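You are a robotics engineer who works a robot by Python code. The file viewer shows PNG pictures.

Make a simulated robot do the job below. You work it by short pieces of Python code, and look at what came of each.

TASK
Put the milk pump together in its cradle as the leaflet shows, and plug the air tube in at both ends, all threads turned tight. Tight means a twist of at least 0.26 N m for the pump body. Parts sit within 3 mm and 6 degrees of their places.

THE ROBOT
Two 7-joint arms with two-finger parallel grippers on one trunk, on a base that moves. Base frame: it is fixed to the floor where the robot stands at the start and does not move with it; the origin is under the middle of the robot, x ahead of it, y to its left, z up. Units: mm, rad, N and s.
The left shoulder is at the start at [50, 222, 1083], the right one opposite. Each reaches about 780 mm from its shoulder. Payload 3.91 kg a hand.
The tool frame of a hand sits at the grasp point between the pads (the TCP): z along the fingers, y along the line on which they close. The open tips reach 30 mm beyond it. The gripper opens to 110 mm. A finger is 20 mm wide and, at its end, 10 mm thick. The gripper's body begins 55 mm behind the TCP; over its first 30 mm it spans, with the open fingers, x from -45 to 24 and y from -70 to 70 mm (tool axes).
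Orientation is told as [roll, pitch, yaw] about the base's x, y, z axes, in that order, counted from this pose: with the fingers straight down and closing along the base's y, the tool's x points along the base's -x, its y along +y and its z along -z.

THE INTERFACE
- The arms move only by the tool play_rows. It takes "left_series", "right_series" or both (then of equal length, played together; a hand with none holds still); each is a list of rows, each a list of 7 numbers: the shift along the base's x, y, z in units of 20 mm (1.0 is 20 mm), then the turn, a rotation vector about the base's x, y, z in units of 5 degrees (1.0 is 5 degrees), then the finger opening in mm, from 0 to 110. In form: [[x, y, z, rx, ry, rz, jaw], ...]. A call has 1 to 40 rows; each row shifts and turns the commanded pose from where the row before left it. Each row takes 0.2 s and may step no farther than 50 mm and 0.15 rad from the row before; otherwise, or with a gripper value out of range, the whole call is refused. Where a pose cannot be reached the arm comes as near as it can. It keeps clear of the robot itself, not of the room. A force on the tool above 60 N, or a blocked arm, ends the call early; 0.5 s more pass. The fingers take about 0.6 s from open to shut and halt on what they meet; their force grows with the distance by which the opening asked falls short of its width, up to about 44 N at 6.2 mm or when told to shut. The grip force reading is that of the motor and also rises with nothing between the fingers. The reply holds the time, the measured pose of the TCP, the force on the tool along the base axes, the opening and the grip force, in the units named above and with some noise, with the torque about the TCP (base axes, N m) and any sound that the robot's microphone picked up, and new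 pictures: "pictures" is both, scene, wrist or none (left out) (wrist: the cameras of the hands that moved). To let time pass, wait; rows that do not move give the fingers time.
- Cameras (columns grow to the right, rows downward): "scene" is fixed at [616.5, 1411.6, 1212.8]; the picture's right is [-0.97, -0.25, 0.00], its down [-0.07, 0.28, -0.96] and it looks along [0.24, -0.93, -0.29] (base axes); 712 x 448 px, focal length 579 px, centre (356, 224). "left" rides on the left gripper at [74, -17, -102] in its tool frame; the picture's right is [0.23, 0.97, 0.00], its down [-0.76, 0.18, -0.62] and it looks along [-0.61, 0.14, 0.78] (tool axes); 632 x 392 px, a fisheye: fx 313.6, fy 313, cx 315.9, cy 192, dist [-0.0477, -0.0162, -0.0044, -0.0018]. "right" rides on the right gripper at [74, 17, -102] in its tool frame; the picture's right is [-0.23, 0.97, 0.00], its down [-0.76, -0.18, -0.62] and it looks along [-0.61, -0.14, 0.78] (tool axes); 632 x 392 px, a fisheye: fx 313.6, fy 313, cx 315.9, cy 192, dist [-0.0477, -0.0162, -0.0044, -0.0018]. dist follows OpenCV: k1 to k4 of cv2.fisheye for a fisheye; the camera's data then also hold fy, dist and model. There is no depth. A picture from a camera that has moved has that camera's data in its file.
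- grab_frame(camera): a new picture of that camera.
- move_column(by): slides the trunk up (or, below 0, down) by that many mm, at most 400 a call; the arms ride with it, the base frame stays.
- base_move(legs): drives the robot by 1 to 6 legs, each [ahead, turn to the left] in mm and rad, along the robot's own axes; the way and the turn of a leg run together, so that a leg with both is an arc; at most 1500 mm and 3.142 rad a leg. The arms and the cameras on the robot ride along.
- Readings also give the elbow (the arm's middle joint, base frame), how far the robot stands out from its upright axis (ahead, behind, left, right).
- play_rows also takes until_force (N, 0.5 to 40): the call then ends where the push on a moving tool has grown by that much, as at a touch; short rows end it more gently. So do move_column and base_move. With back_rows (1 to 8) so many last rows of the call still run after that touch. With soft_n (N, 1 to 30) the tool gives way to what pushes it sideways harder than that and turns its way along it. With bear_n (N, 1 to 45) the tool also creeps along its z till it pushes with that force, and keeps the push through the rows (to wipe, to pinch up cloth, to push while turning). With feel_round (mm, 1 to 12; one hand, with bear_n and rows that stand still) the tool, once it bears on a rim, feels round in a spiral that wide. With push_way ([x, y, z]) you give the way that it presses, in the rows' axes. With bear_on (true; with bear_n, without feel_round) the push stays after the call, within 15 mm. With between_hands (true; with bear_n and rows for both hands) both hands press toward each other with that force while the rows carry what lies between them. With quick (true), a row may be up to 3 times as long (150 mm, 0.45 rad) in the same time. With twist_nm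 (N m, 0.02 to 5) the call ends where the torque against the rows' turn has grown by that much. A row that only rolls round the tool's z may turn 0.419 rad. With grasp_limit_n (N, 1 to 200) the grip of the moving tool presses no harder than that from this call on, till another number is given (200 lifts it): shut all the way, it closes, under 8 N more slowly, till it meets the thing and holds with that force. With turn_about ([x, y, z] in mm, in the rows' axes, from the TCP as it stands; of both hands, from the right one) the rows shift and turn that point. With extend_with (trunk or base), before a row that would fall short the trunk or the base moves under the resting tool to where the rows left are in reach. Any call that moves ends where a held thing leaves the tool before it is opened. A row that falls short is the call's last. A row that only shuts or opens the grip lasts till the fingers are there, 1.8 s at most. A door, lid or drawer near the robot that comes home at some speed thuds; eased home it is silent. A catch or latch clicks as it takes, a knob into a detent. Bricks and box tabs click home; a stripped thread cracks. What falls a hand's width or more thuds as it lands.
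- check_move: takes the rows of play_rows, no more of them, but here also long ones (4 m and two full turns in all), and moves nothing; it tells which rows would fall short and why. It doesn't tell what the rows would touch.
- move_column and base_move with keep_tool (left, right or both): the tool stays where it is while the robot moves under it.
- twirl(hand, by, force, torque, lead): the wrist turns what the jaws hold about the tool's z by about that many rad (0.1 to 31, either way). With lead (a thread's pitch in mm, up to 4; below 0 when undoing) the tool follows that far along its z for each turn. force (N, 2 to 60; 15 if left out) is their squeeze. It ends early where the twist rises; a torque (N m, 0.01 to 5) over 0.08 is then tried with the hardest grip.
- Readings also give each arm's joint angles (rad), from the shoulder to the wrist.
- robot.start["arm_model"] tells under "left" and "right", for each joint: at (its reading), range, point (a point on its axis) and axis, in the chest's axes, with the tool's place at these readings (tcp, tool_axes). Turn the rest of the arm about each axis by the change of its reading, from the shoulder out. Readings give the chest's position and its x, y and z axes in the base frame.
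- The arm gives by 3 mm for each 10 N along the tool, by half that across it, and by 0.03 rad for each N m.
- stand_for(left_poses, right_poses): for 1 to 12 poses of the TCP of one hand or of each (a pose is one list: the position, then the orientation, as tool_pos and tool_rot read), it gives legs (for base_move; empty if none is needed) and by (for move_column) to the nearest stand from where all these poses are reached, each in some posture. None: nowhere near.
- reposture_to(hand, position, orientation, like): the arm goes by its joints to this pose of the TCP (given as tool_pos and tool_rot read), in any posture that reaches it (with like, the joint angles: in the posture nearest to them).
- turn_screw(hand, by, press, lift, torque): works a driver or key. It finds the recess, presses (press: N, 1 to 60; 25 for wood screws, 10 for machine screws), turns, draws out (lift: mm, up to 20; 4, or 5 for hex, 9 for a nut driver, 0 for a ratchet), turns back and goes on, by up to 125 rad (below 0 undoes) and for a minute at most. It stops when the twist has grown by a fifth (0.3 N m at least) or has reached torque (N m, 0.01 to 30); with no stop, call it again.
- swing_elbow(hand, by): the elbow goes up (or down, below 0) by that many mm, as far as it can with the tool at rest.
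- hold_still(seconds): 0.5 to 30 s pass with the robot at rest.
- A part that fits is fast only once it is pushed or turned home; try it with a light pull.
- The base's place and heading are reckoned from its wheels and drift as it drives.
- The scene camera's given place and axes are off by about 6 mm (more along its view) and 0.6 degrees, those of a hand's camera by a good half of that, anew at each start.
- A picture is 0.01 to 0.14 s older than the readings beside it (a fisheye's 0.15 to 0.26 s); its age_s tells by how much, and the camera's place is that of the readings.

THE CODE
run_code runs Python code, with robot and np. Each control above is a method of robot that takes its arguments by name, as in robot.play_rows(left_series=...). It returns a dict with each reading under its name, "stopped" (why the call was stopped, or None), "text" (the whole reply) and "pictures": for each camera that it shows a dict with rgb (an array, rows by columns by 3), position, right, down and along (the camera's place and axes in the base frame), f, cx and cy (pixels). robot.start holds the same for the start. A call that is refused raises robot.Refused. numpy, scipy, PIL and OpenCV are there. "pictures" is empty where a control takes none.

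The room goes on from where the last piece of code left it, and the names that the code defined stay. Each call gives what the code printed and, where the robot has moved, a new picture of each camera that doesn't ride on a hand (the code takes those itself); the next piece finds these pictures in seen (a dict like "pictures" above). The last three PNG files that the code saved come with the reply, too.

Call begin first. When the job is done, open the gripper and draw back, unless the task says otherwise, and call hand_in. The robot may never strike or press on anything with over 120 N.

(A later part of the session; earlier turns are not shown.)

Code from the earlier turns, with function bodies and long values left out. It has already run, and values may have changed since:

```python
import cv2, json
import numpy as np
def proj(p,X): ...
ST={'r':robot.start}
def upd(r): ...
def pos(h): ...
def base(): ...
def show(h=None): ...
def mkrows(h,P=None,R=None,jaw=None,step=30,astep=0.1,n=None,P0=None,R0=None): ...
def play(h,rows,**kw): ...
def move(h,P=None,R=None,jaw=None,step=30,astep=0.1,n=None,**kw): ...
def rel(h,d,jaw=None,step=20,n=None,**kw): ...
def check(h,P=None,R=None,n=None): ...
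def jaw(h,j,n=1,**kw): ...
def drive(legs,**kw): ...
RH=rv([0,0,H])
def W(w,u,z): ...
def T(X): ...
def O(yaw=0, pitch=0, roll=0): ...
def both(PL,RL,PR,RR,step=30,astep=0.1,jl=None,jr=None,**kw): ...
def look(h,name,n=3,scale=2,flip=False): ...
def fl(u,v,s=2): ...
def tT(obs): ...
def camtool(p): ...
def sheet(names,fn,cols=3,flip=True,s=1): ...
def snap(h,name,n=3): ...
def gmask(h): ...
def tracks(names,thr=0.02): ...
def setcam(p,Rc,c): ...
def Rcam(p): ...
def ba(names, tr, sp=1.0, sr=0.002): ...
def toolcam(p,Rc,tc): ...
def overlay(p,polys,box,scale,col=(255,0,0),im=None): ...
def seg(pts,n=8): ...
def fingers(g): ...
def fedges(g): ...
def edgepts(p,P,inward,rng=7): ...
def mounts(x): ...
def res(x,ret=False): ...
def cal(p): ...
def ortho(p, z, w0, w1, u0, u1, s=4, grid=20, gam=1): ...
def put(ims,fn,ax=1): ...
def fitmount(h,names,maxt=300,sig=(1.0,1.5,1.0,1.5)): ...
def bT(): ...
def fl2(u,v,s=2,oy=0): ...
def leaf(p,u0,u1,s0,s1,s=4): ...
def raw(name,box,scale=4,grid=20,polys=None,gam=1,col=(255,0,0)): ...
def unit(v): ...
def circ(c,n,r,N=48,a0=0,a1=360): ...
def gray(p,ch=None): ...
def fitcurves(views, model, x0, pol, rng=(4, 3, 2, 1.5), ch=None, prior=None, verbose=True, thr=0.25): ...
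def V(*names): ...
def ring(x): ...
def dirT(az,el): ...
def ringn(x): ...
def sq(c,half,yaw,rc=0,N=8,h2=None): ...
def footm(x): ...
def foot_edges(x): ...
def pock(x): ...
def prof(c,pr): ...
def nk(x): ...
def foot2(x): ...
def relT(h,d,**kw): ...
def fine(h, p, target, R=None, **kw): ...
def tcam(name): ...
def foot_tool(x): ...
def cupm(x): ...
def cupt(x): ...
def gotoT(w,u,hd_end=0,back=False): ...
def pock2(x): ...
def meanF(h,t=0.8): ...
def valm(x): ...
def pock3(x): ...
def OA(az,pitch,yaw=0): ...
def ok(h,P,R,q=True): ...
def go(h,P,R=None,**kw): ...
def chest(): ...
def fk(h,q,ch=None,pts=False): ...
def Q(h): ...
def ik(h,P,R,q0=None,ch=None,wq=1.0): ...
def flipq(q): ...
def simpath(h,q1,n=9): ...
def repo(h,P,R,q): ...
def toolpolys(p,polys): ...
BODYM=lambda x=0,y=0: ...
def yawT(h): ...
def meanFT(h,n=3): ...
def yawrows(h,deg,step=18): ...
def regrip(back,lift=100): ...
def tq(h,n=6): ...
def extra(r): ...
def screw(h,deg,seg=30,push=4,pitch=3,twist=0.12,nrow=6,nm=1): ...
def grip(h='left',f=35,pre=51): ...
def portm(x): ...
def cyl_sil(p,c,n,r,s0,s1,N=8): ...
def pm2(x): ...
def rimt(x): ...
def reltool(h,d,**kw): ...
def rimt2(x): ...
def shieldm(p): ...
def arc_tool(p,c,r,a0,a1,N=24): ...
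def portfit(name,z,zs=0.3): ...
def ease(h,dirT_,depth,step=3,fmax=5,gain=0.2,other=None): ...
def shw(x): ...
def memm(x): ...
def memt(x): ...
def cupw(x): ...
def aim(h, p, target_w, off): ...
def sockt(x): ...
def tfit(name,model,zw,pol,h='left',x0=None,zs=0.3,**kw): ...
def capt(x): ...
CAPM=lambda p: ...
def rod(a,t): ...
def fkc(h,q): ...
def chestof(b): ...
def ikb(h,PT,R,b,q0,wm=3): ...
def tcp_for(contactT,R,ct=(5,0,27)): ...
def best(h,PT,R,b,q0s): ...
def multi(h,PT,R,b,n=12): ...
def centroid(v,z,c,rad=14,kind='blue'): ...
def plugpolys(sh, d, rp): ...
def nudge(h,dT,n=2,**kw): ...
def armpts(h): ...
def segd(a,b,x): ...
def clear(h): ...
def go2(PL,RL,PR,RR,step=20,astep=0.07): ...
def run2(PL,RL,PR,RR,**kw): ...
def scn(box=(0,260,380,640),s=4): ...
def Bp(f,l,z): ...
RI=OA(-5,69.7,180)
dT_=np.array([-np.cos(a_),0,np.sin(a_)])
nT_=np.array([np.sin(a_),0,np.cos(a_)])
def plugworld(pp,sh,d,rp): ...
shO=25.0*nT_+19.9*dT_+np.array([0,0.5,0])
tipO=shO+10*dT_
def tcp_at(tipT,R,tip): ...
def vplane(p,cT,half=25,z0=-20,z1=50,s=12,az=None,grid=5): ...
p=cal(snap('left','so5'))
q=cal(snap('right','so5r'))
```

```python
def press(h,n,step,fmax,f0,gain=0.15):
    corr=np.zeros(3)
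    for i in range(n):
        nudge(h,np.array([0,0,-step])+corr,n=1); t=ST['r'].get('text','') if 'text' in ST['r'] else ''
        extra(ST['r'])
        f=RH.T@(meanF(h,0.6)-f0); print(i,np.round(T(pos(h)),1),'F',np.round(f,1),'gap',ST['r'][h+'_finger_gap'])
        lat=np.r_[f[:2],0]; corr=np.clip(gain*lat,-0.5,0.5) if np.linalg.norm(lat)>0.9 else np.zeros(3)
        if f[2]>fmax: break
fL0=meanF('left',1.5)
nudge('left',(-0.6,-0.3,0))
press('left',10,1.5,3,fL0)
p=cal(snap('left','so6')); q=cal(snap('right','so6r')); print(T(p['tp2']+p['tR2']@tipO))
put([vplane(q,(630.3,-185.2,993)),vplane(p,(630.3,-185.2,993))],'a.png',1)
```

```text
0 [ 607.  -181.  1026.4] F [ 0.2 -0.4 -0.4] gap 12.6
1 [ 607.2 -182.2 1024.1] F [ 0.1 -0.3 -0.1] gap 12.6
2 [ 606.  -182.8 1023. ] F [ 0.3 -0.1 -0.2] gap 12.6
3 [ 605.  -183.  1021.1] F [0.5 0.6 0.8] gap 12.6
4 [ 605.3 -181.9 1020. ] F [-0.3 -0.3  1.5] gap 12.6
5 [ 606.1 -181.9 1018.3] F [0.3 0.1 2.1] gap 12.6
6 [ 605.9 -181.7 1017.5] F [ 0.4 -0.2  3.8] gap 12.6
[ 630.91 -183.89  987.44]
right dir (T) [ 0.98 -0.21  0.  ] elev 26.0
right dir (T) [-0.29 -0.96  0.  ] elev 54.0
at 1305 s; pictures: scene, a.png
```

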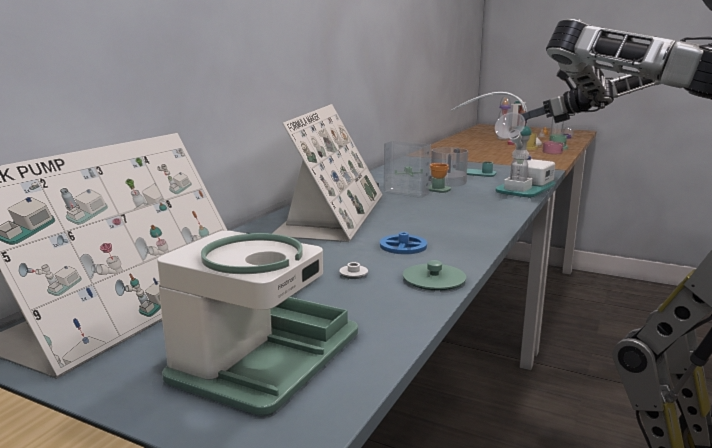

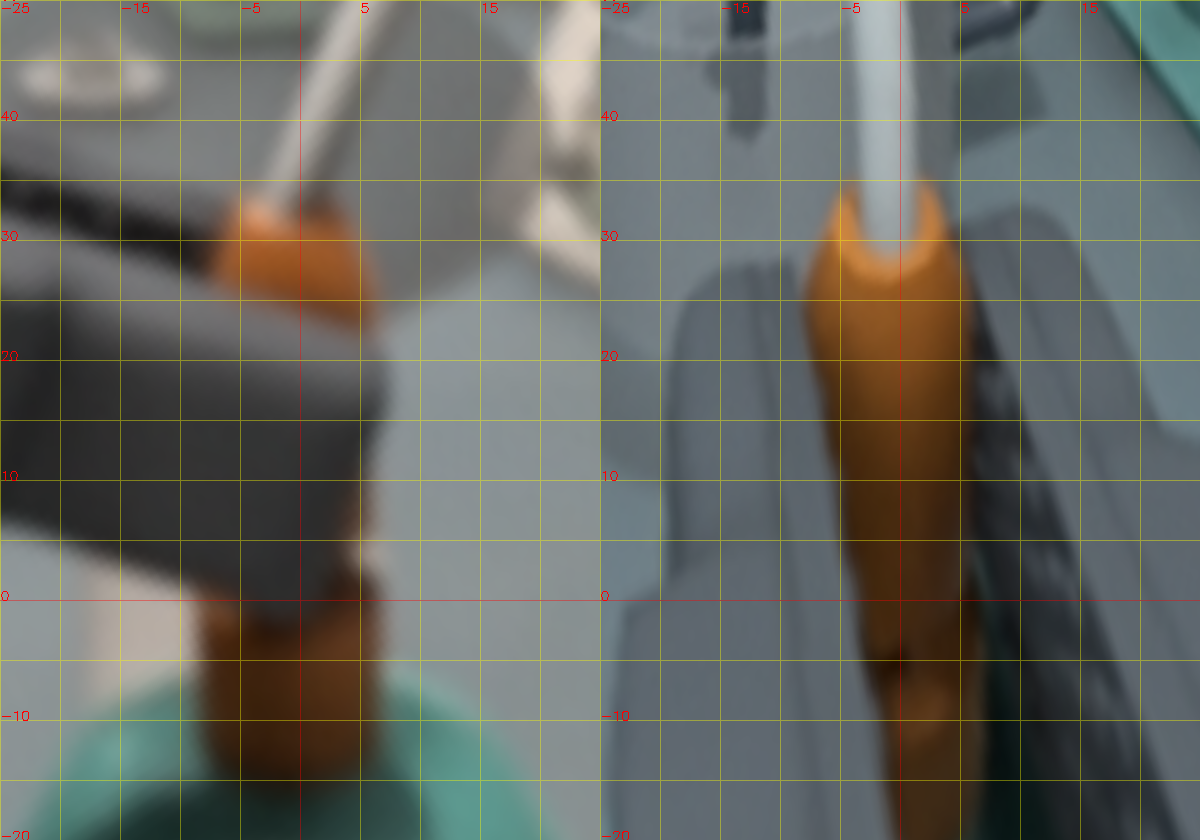

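```python
press('left',9,1.0,14,fL0)
p=cal(snap('left','so7')); q=cal(snap('right','so7r')); print(T(p['tp2']+p['tR2']@tipO))
put([vplane(q,(630.3,-185.2,993)),vplane(p,(630.3,-185.2,993))],'a.png',1)
put([raw('so5',(280,100,360,200),5),raw('so7',(280,100,360,200),5)],'b.png',1)
```

```text
0 [ 605.9 -181.7 1017.1] F [ 0.4 -0.   4.6] gap 12.6
1 [ 605.1 -182.8 1017.6] F [0.1 0.3 5.6] gap 12.6
2 [ 605.1 -182.8 1017.4] F [0.3 0.4 6. ] gap 12.6
3 [ 604.3 -182.8 1016.8] F [-0.1  0.3  7.4] gap 12.6
4 [ 604.3 -182.8 1016.5] F [0.4 0.1 7.3] gap 12.6
5 [ 606.  -182.  1014.7] F [-0.2 -0.4  5.5] gap 12.6
6 [ 606.1 -182.9 1011.7] F [ 0.2 -0.3  5.3] gap 12.6
7 [ 606.  -182.9 1011.5] F [ 0.2 -0.2  7.9] gap 12.6
8 [ 606.  -182.9 1011.3] F [ 0.3 -0.1  9.1] gap 12.6
[ 630.91 -185.86  981.65]
right dir (T) [ 0.98 -0.21  0.  ] elev 27.0
right dir (T) [-0.27 -0.96  0.  ] elev 52.0
at 1317 s; pictures: scene, a.png, b.png
```

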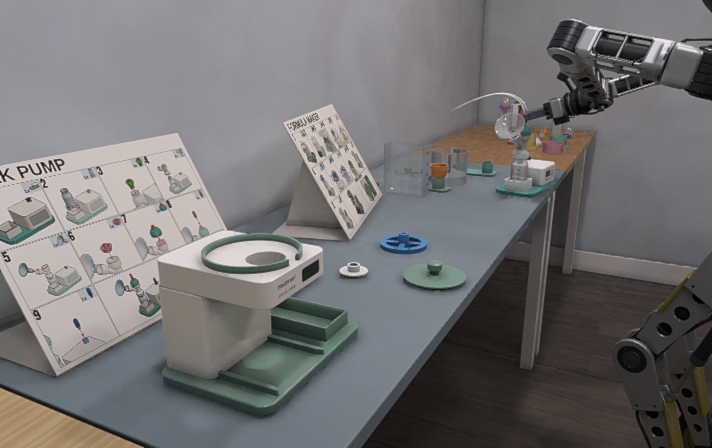

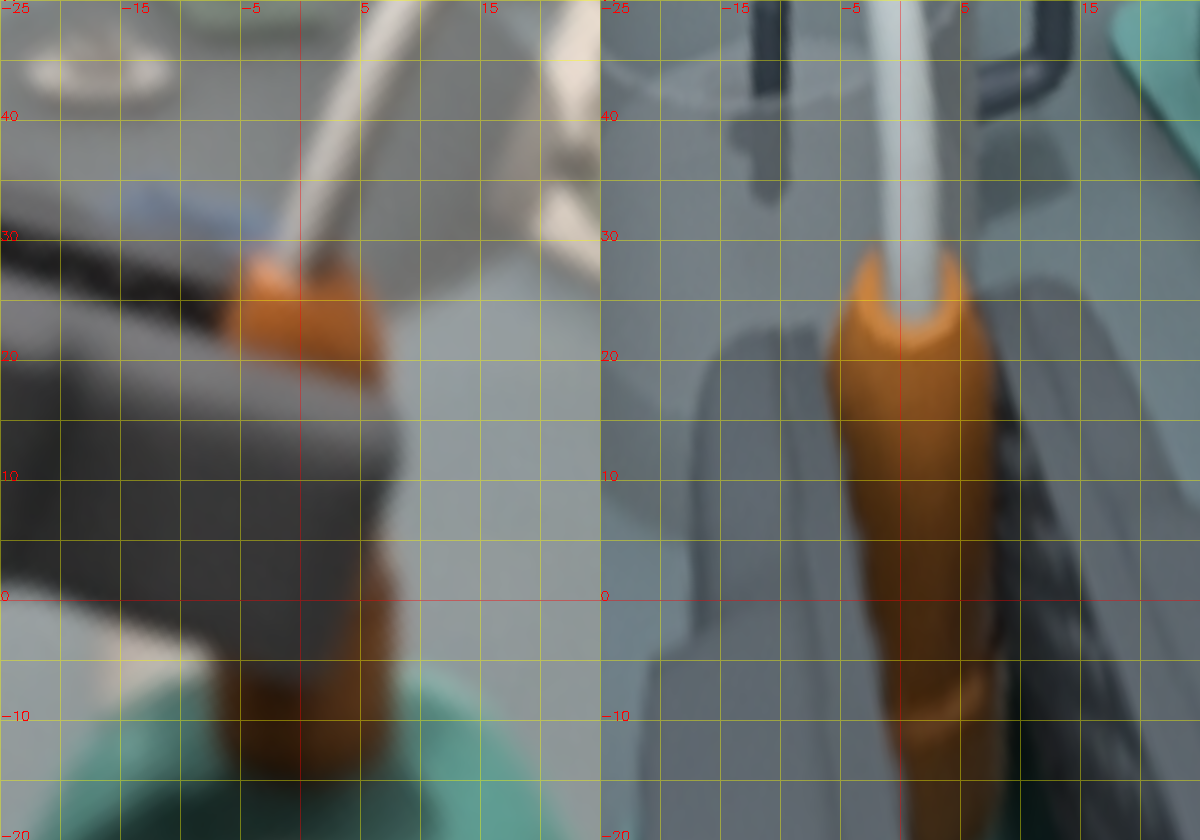

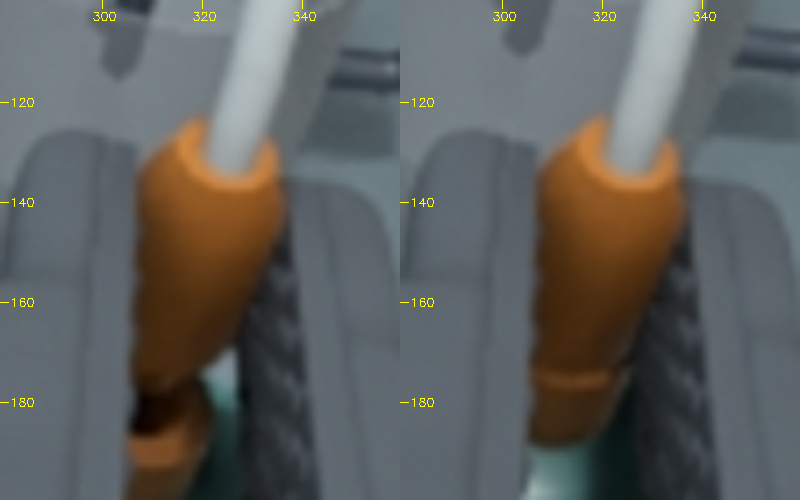

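```python
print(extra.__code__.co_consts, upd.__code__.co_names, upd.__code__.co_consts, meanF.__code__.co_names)
print(ST['r'].get('heard'))
_upd=upd; HEARD=[]
def upd(r):
    if r.get('heard'): HEARD.append((r.get('clock'),r['heard'])); print('  >> HEARD',r['heard'])
    return _upd(r)
press('left',5,1.0,15,fL0)
print(ST['r']['text'][:900])
```

```text
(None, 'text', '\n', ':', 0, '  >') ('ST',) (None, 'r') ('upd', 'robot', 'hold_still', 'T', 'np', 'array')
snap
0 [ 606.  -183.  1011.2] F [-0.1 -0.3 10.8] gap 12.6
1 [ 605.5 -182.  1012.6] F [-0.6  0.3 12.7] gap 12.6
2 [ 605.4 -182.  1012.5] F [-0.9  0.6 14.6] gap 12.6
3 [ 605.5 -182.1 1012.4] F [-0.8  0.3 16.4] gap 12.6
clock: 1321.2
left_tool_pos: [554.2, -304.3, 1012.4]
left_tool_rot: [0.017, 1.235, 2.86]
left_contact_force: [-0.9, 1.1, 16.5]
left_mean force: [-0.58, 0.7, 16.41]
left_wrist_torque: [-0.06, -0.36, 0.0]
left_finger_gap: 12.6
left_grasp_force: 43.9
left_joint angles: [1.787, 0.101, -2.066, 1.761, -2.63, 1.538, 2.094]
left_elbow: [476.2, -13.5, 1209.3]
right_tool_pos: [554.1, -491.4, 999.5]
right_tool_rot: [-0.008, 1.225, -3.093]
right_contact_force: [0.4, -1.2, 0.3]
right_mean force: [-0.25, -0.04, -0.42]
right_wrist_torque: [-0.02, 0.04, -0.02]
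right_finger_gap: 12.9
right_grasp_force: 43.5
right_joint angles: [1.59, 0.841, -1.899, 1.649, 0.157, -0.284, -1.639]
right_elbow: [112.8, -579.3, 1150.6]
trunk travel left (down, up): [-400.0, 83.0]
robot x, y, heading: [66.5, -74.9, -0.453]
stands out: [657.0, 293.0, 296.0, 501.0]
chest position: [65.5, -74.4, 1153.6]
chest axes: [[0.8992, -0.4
at 1321 s; pictures: scene
```

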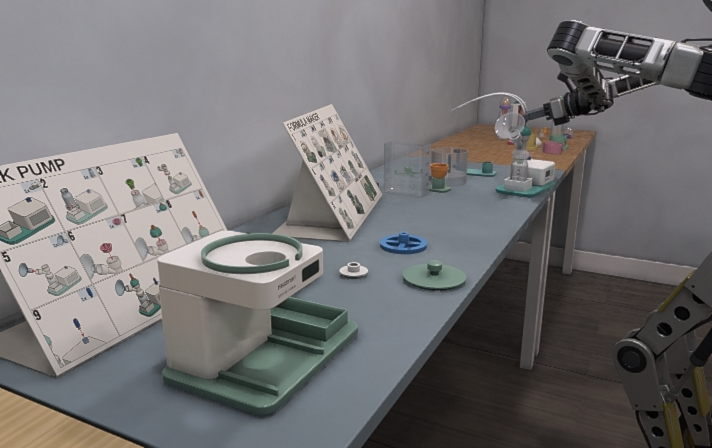

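```python
press('left',5,1.0,21,fL0)
p=cal(snap('left','so8')); q=cal(snap('right','so8r'))
for i in range(16):
    nudge('left',(0,0,1.5 if i<6 else 1.0),n=1); f=RH.T@(meanF('left',0.6)-fL0); print(np.round(T(pos('left')),1),np.round(f,1))
    if f[2]<-0.8: break
p=cal(snap('left','so9')); q=cal(snap('right','so9r'))
put([raw('so7',(280,100,360,200),5),raw('so8',(280,100,360,200),5),raw('so9',(280,100,360,200),5)],'b.png',1)
put([raw('so8r',(0,130,240,290),4),raw('so9r',(0,130,240,290),4)],'a.png',1)
```

```text
0 [ 605.6 -182.1 1012.3] F [-0.9  0.8 17.4] gap 12.6
1 [ 605.5 -182.1 1012.2] F [-0.9  0.8 18.9] gap 12.6
2 [ 605.3 -183.3 1012.1] F [-0.4  1.  20.6] gap 12.6
3 [ 605.3 -183.3 1012.1] F [-0.7  1.  20.6] gap 12.6
4 [ 605.2 -183.1 1012. ] F [ 0.3  0.  22.4] gap 12.6
[ 605.1 -182.9 1012.1] [ 0.6 -0.3 20.4]
[ 605.1 -182.9 1012.2] [ 1.1 -0.9 18.9]
[ 605.7 -181.6 1012.2] [ 1.  -0.8 15. ]
[ 605.6 -181.5 1012.3] [ 0.8 -1.  13.6]
[ 605.6 -181.4 1012.5] [ 0.9 -1.  10.8]
[ 605.9 -181.6 1012.6] [ 0.3 -0.4  9.5]
[ 606.  -181.7 1012.2] [ 0.5 -0.3  5.9]
[ 606.  -181.7 1012.3] [ 0.2 -0.4  4.9]
[ 604.9 -182.  1012.1] [ 0.6 -0.7  2.7]
[ 604.4 -181.2 1012.4] [ 0.2 -0.1  0.8]
[ 604.4 -181.2 1012.4] [0.  0.1 0.9]
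[ 603.3 -182.1 1014. ] [ 0.  -0.  -1.3]
at 1343 s; pictures: scene, b.png, a.png
```

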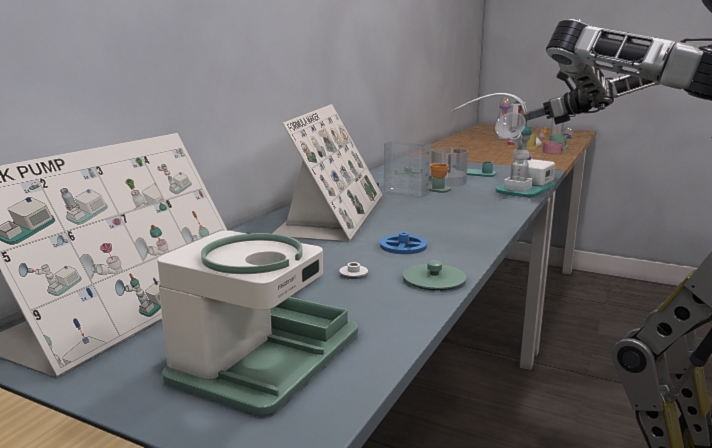

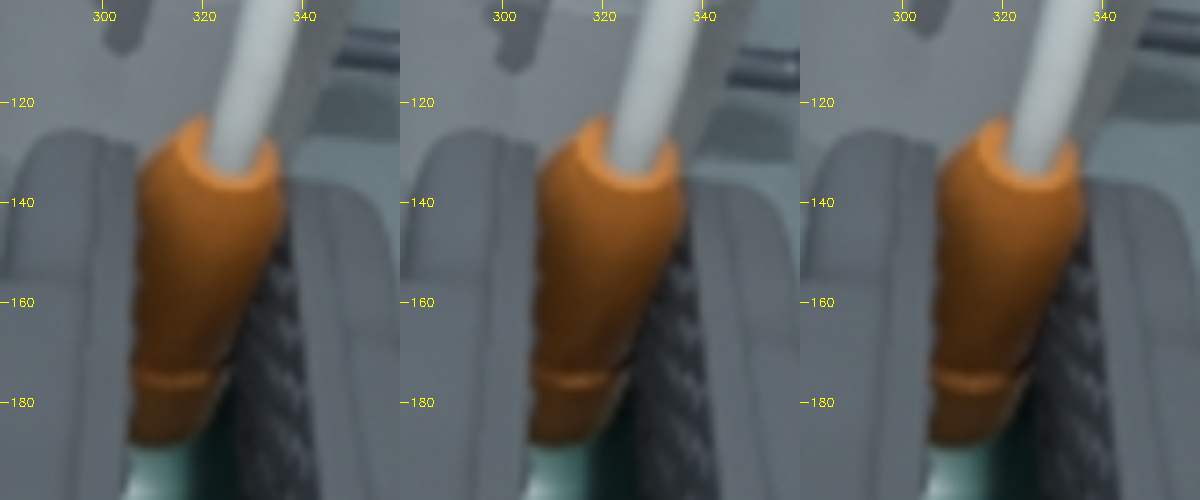

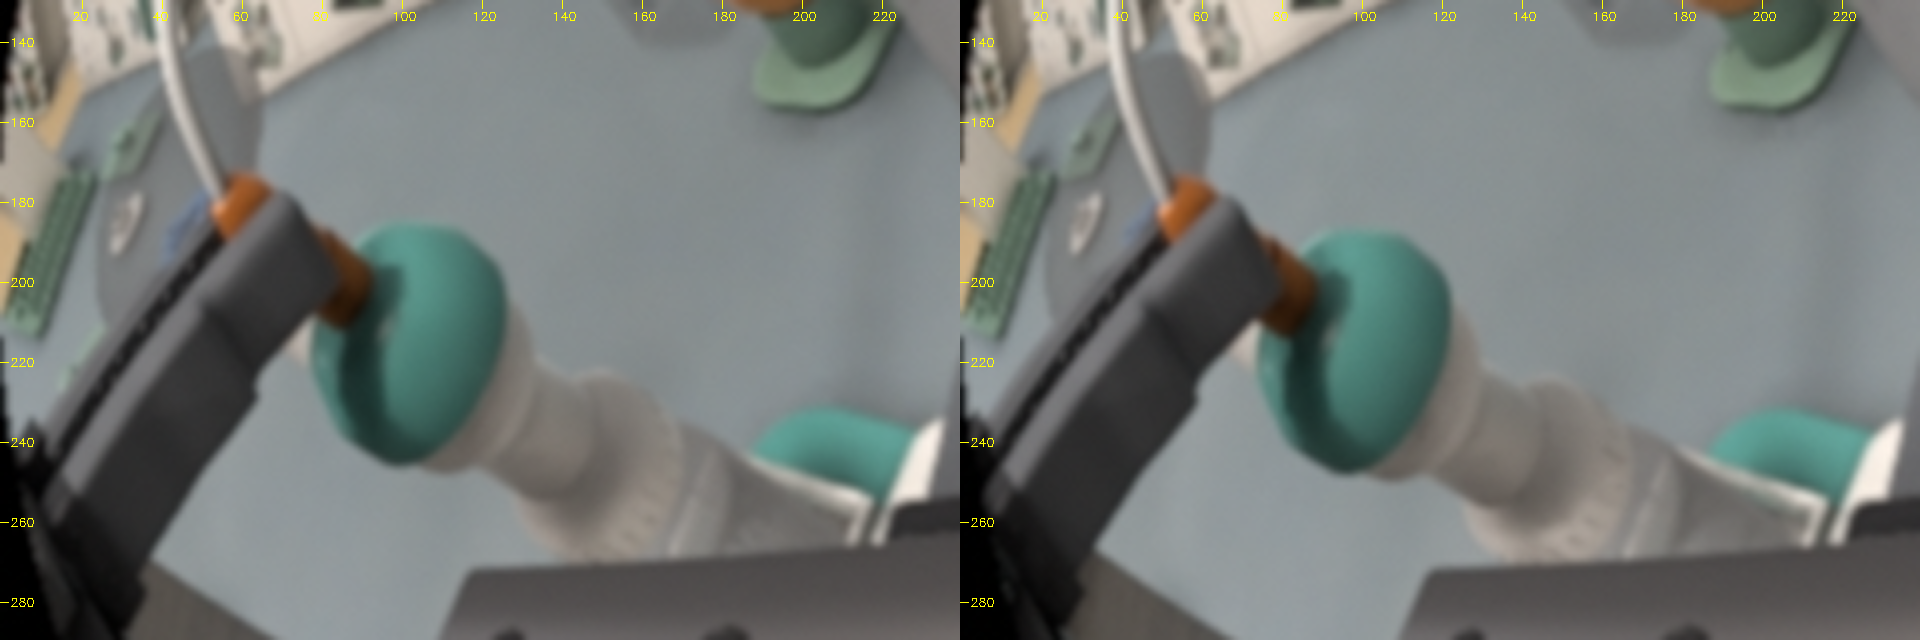

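```python
nudge('left',(1.2,0,-1.5))
press('left',4,1.0,2.5,fL0)
nudge('left',(0,0,1.0))
print(RH.T@(meanF('left')-fL0))
jaw('left',30,4)
print(RH.T@(meanF('left')-fL0))
reltool('left',(0,0,-25),step=10)
reltool('left',(0,0,-40),step=15)
p=cal(snap('left','so10')); q=cal(snap('right','so10r')); show('left')
put([cv2.resize(x['rgb'],None,fx=1.5,fy=1.5,interpolation=cv2.INTER_CUBIC) for x in (p,q)],'a.png',1)
put([vplane(q,(630.3,-185.2,993),30,-40,45,10),vplane(p,(630.3,-185.2,993),30,-40,45,10)],'b.png',1)
```

```text
0 [ 606.3 -181.2 1013.6] F [-0.  -0.6  2.4] gap 12.6
1 [ 606.7 -181.1 1013.4] F [-0.7 -0.5  4.5] gap 12.6
[-0.17 -0.5   4.28]
[ 0.18 -0.11 -0.14]
left pos [495.7, -286.9, 1035.9] rot [-0.009, 1.213, 2.834] F [0.1, 0.7, 0.1] T [0.01, 0.01, 0.0] gap 29.5 gf 0.1 q [1.887, 0.066, -2.021, 1.955, -2.492, 1.688, 2.166] elb [466.9, -18.7, 1237.1]
  stopped: None | base [66.5, -74.9, -0.453] chest z 1154.3 out [658.0, 293.0, 293.0, 501.0] t 1353.7
right dir (T) [ 0.98 -0.21  0.  ] elev 26.0
right dir (T) [-0.2  -0.98  0.  ] elev 44.0
at 1354 s; pictures: scene, a.png, b.png
```

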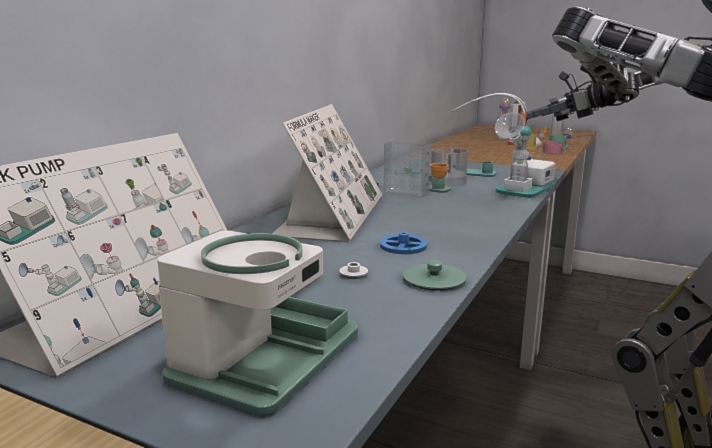

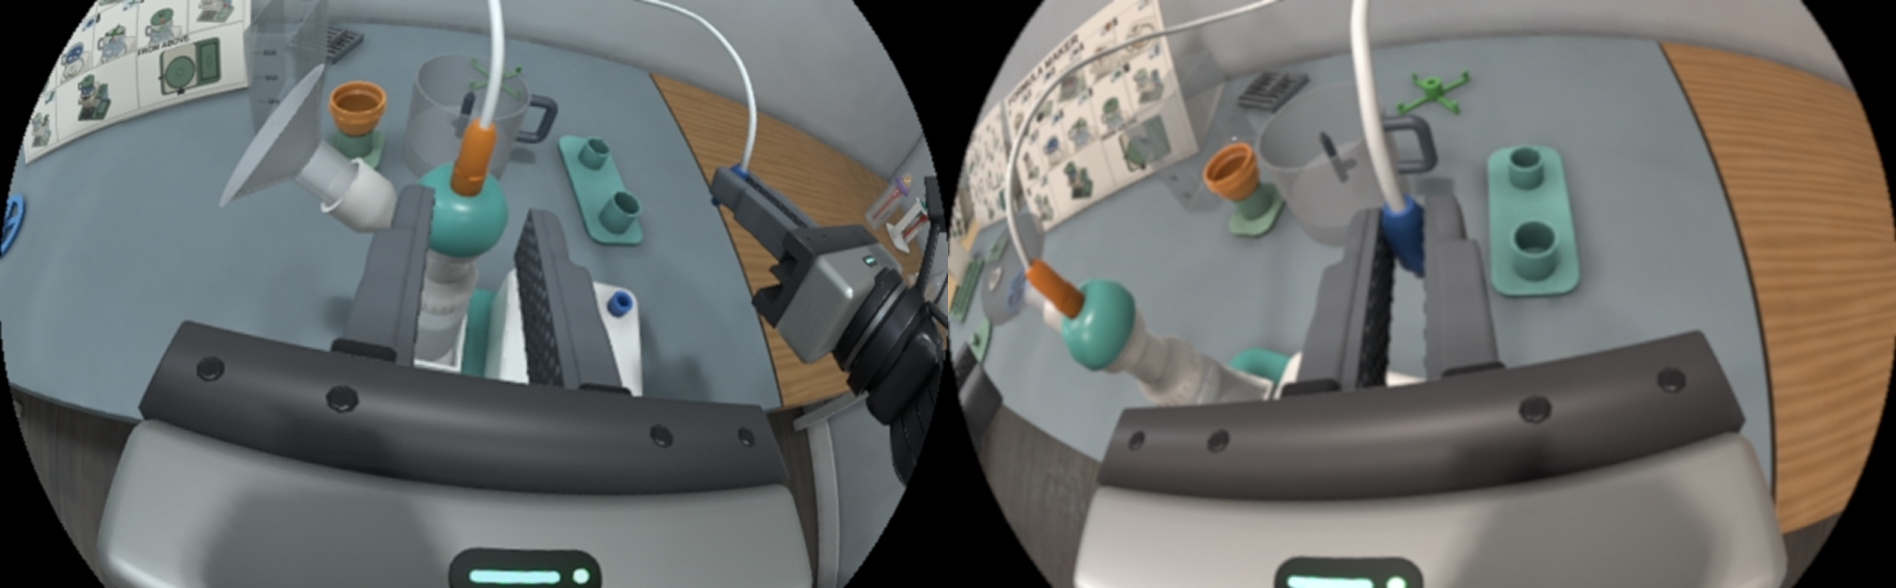

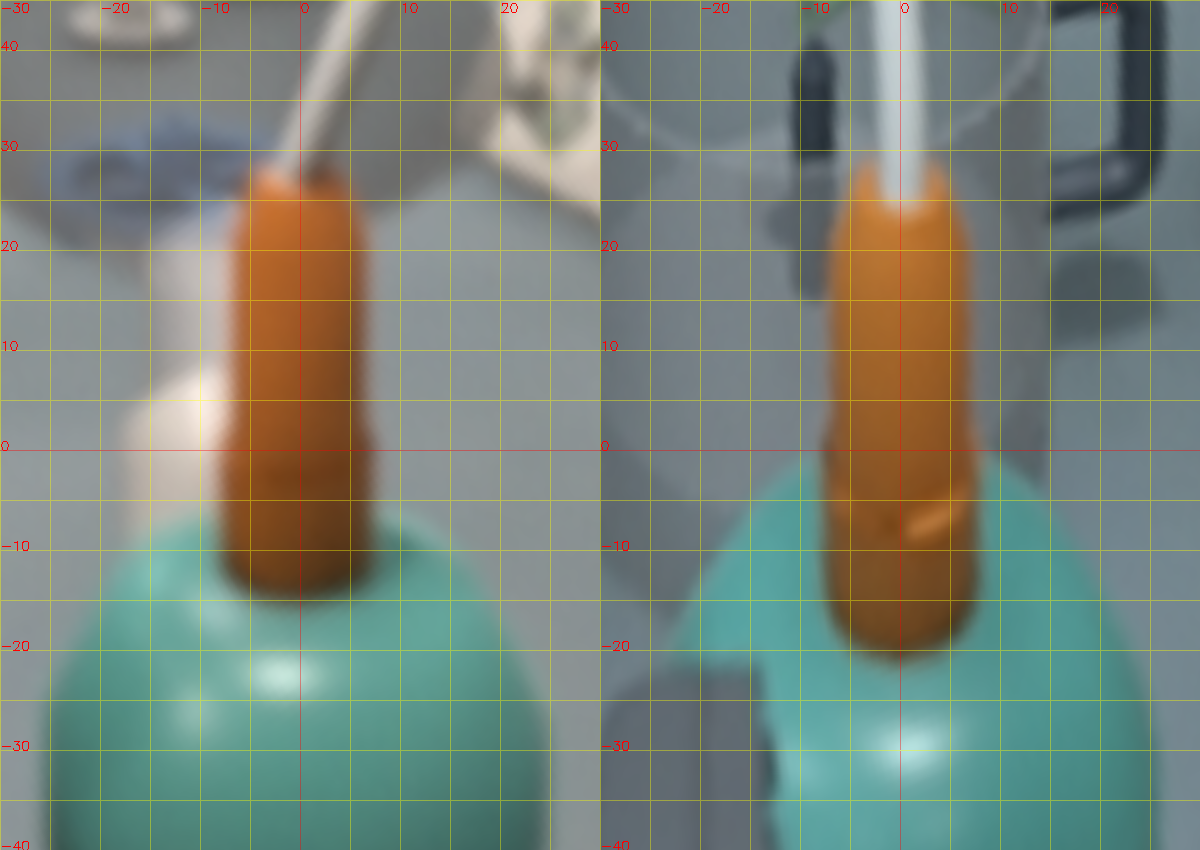

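```python
a2=np.radians(19.8); dB=np.array([-np.cos(a2),0,np.sin(a2)]); nB=np.array([np.sin(a2),0,np.cos(a2)])
shB=24.7*nB+22*dB; tipB=shB+10*dB
RJ=OA(15,70.2,180)
go('left',(520,-150,1050),RI,jaw=60)
go('right',(600,-385,985),RJ,step=15)
q1=cal(snap('right','sb1'))
go('right',(575,-355,925),RJ,step=15)
q2=cal(snap('right','sb2')); show('right')
go('right',(603,-318,925),RJ,step=15)
q3=cal(snap('right','sb3'))
put([ortho(x,870,620,670,-357,-307,10,10) for x in (q1,q2,q3)],'a.png',1)
put([raw('sb2',(250,80,350,200),7,polys=plugworld(q2,shB,dB,4)),scn((40,260,420,640),3.8)],'b.png',1)
for x in (q1,q2,q3): print(T(np.array(x['position'])))
```

```text
right pos [485.6, -467.5, 926.6] rot [-0.009, 1.229, -3.103] F [0.0, 0.2, -0.1] T [-0.01, 0.0, -0.03] gap 12.9 gf 44.1 q [1.211, 0.988, -1.688, 1.861, -0.223, -0.414, -1.518] elb [59.7, -583.0, 1087.9]
  stopped: None | base [66.5, -74.9, -0.453] chest z 1156.6 out [585.0, 293.0, 303.0, 525.0] t 1358.7
Traceback (most recent call last):
  File "code154", line 12, in <module>
    put([raw('sb2',(250,80,350,200),7,polys=plugworld(q2,shB,dB,4)),scn((40,260,420,640),3.8)],'b.png',1)
    ~~~^^^^^^^^^^^^^^^^^^^^^^^^^^^^^^^^^^^^^^^^^^^^^^^^^^^^^^^^^^^^^^^^^^^^^^^^^^^^^^^^^^^^^^^^^^^^^^^^^^
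  File "code17", line 28, in put
    Image.fromarray(np.concatenate(ims,ax)).save(fn)
                    ~~~~~~~~~~~~~~^^^^^^^^
ValueError: all the input array dimensions except for the concatenation axis must match exactly, but along dimension 0, the array at index 0 has size 840 and the array at index 1 has size 836
at 1361 s; pictures: scene, a.png
```

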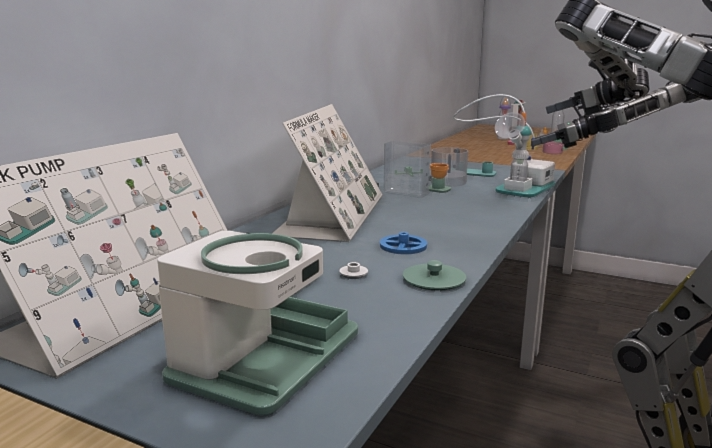

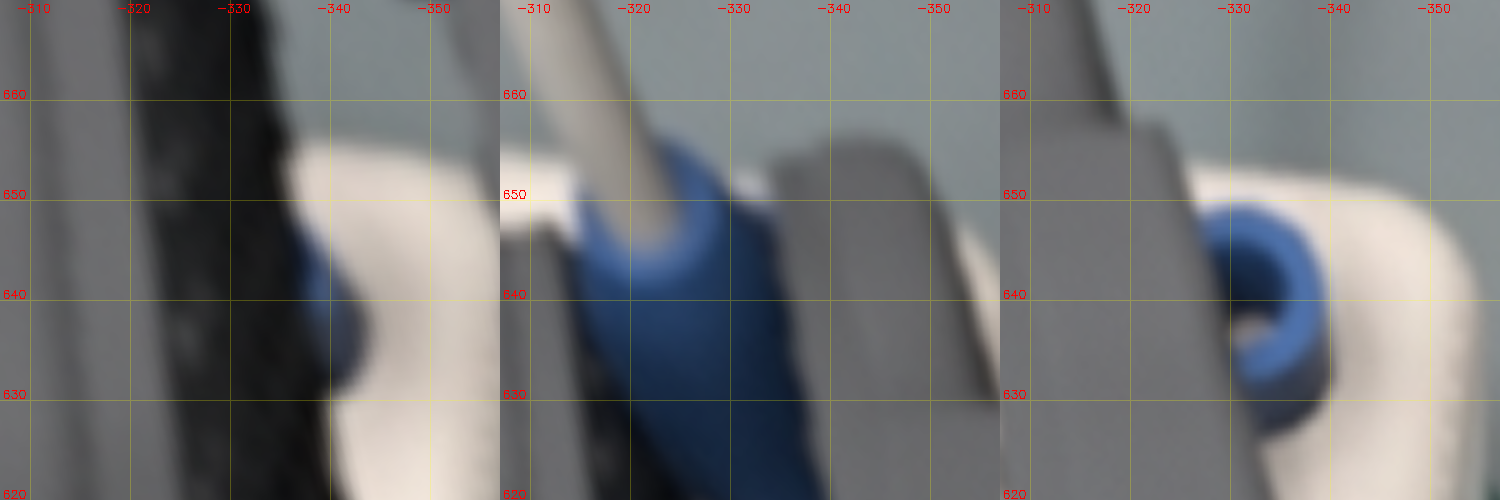

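```python
go('right',(625,-375,925),RJ,step=15)
q1=cal(snap('right','sb1'))
go('right',(565,-400,915),RJ,step=15)
q2=cal(snap('right','sb2')); 
go('right',(600,-305,920),RJ,step=15)
q3=cal(snap('right','sb3'))
put([ortho(x,870,620,670,-357,-307,10,10) for x in (q1,q2,q3)],'a.png',1)
put([raw('sb2',(250,80,350,200),7,polys=plugworld(q2,shB,dB,4))],'b.png',1)
for x in (q1,q2,q3): print(T(np.array(x['position'])))
```

```text
[ 561.86 -414.41 1030.16]
[ 502.31 -438.91 1019.46]
[ 538.79 -344.12 1029.09]
at 1368 s; pictures: scene, a.png, b.png
```

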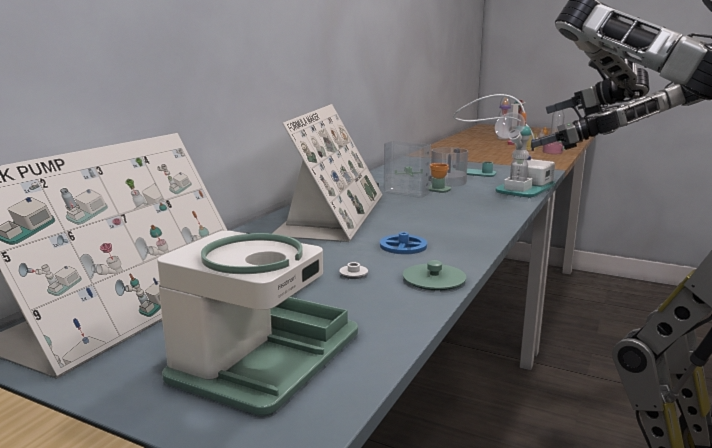

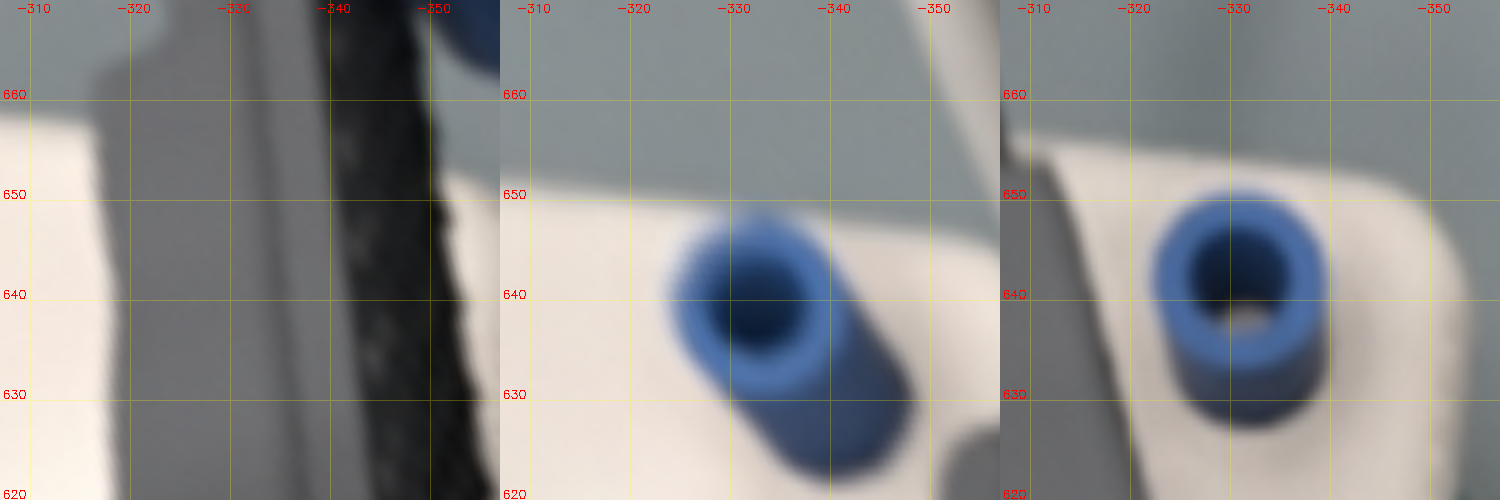

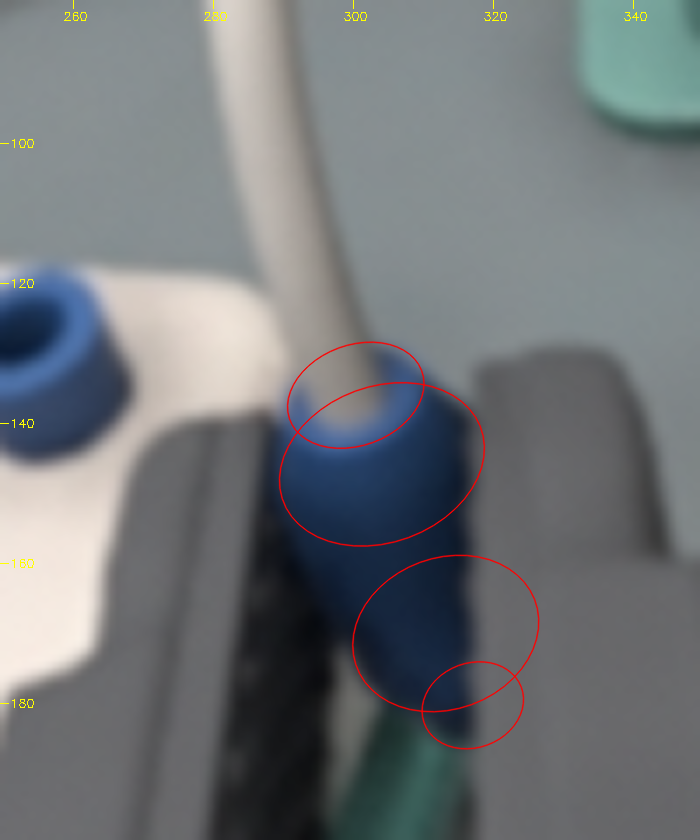

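```python
SB=(642.5,-331.0,868.5)
go('right',tcp_at((SB[0],SB[1],890),RJ,tipB),RJ,step=10)
nudge('right',(0,0,-9))
go('left',(505,-170,1000),OA(-25,65,180),jaw=100)
go('left',(515,-195,950),OA(-35,65,180))
clear('left'); clear('right')
p=cal(snap('left','sb4l')); q=cal(snap('right','sb4')); print(T(q['tp2']+q['tR2']@tipB), RH.T@q['tR2']@dB)
put([cv2.resize(x['rgb'],None,fx=1.5,fy=1.5,interpolation=cv2.INTER_CUBIC) for x in (p,q)],'a.png',1)
put([vplane(p,SB),vplane(q,SB)],'b.png',1)
```

```text
left elbow [ 422.   27. 1288.] wrist [ 375.  -94. 1030.] axis-to-shield/cap [133, 129]
right elbow [ 220. -534. 1073.] wrist [ 446. -382.  976.] axis-to-shield/cap [227, 152]
[ 641.81 -331.21  880.04] [ 0. -0. -1.]
right dir (T) [-0.75 -0.66  0.  ] elev 38.0
right dir (T) [ 0.46 -0.89  0.  ] elev 57.0
at 1374 s; pictures: scene, a.png, b.png
```

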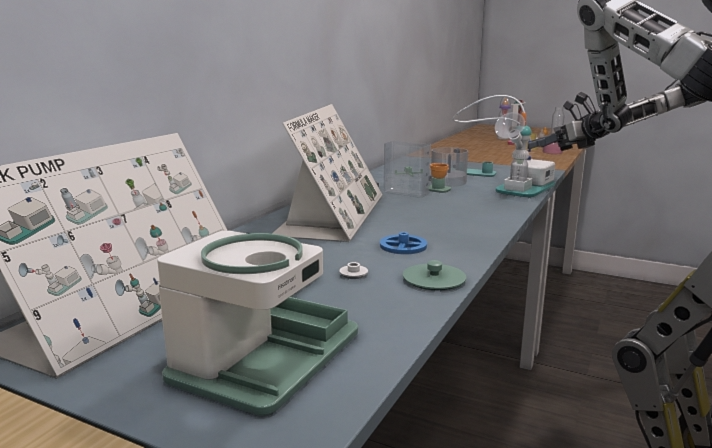

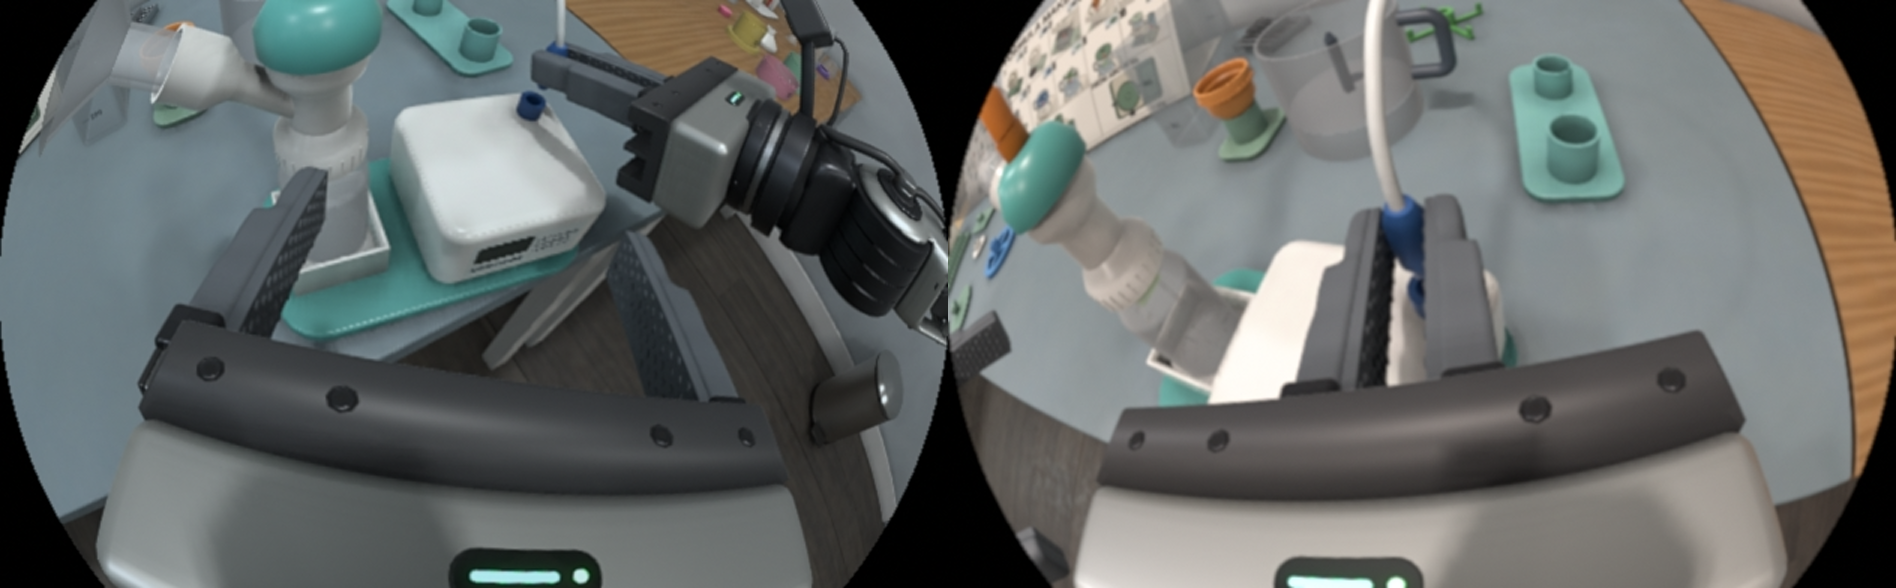

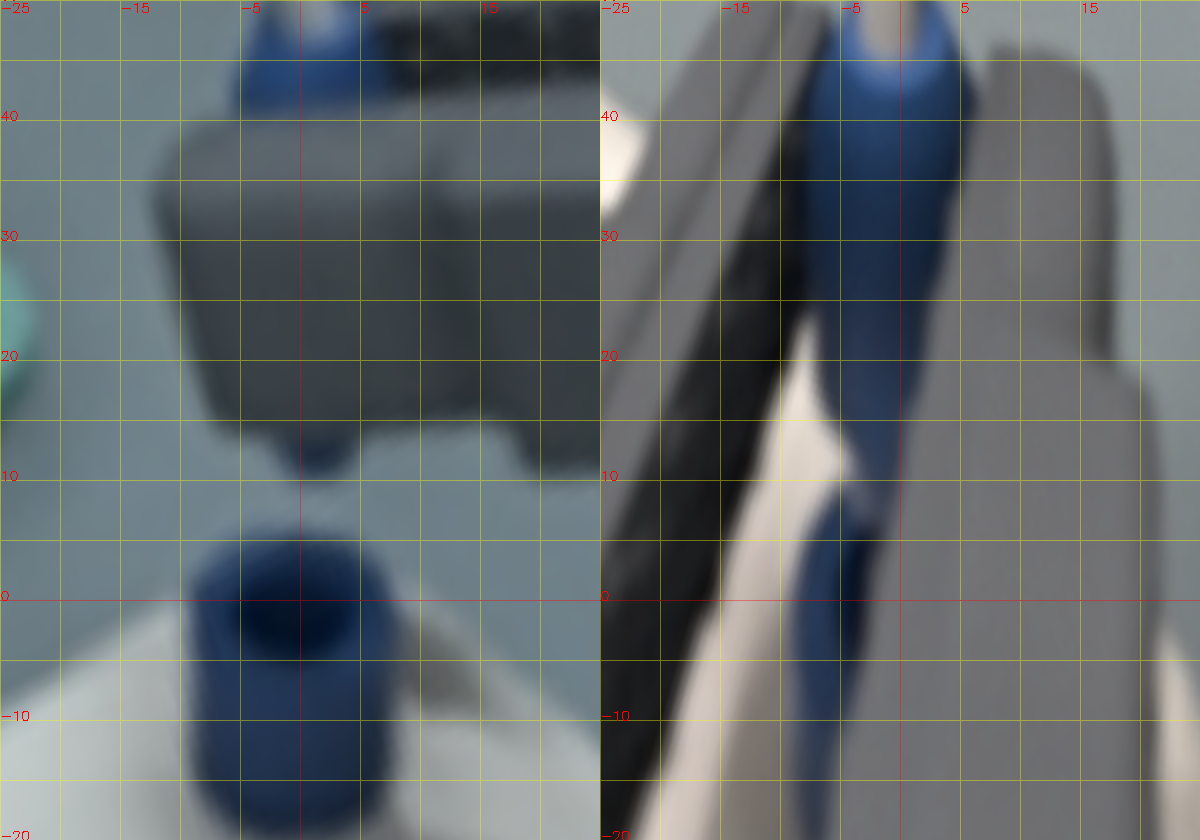

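```python
nudge('right',(1.8,0.7,-4.5)); nudge('right',(0,0,-4.5))
p=cal(snap('left','sb5l')); q=cal(snap('right','sb5')); print(T(q['tp2']+q['tR2']@tipB), RH.T@q['tR2']@dB)
put([vplane(p,SB),vplane(q,SB)],'b.png',1)
fR0=meanF('right',1.5); print(fR0)
```

```text
[ 643.92 -330.75  869.65] [ 0. -0. -1.]
right dir (T) [-0.75 -0.66  0.  ] elev 38.0
right dir (T) [ 0.46 -0.89  0.  ] elev 55.0
[-0.24 -0.16 -0.27]
at 1378 s; pictures: scene, b.png
```

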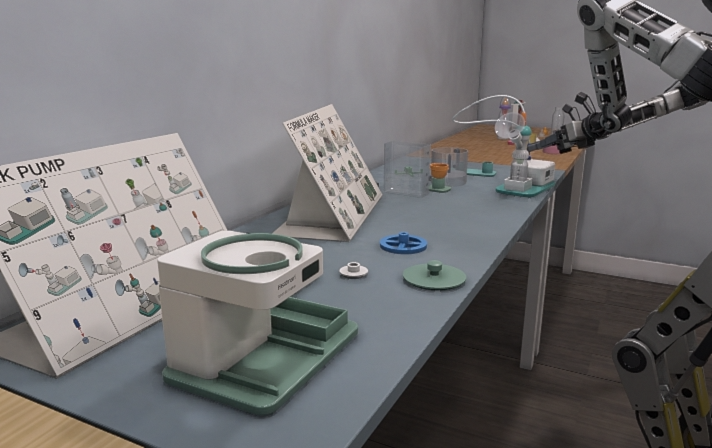

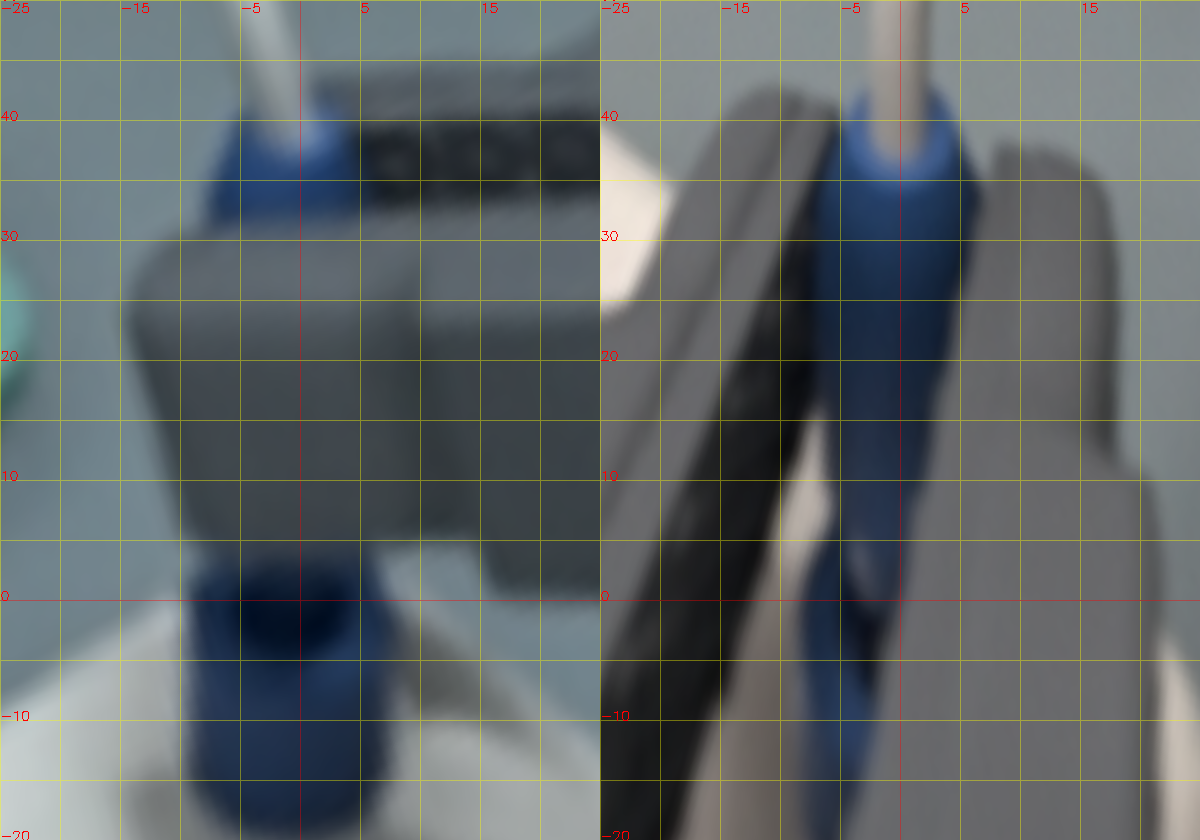

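```python
press('right',16,1.3,10,fR0)
p=cal(snap('left','sb6l')); q=cal(snap('right','sb6')); print(T(q['tp2']+q['tR2']@tipB), RH.T@q['tR2']@dB)
put([vplane(p,SB),vplane(q,SB)],'b.png',1); print(HEARD)
```

```text
0 [ 619.5 -336.9  901.7] F [0.2 0.2 0.1] gap 12.9
1 [ 619.3 -337.1  900.7] F [0.1 0.2 0.3] gap 12.9
2 [ 619.6 -338.1  899. ] F [-0.1  0.   0.1] gap 12.9
3 [ 620.1 -338.1  897.8] F [-0.  -0.2  0.1] gap 12.9
4 [ 619.8 -337.6  897.2] F [1.4 0.3 1.5] gap 12.9
5 [ 620.6 -337.4  896.3] F [ 0.6 -0.1  2.6] gap 12.9
6 [ 619.1 -336.8  894.1] F [ 1.1 -0.   2.8] gap 12.9
7 [ 619.7 -336.6  893.6] F [0.7 0.1 3.6] gap 12.9
8 [ 619.7 -336.6  893.4] F [ 0.1 -0.6  4.3] gap 12.9
9 [ 619.7 -336.5  893.3] F [ 0.  -0.6  5.8] gap 12.9
10 [ 619.7 -337.1  892.5] F [-0.4 -0.8  6.6] gap 12.9
11 [ 618.1 -337.8  891.7] F [-0.8 -0.9  7.8] gap 12.9
12 [ 618.1 -337.8  891.5] F [-0.7 -0.6  7.9] gap 12.9
  >> HEARD snap
  > heard: snap
13 [ 619.3 -336.5  887.7] F [-0.2 -0.4  6.9] gap 12.9
14 [ 619.3 -336.5  887.7] F [-0.6 -0.2  7.3] gap 12.9
15 [ 619.3 -336.6  887.5] F [-2.5 -0.  10. ] gap 12.9
[ 643.94 -330.32  855.8 ] [ 0.02  0.   -1.  ]
right dir (T) [-0.75 -0.66  0.  ] elev 38.0
right dir (T) [ 0.46 -0.89  0.  ] elev 52.0
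[(1393.4, 'snap')]
at 1398 s; pictures: scene, b.png
```

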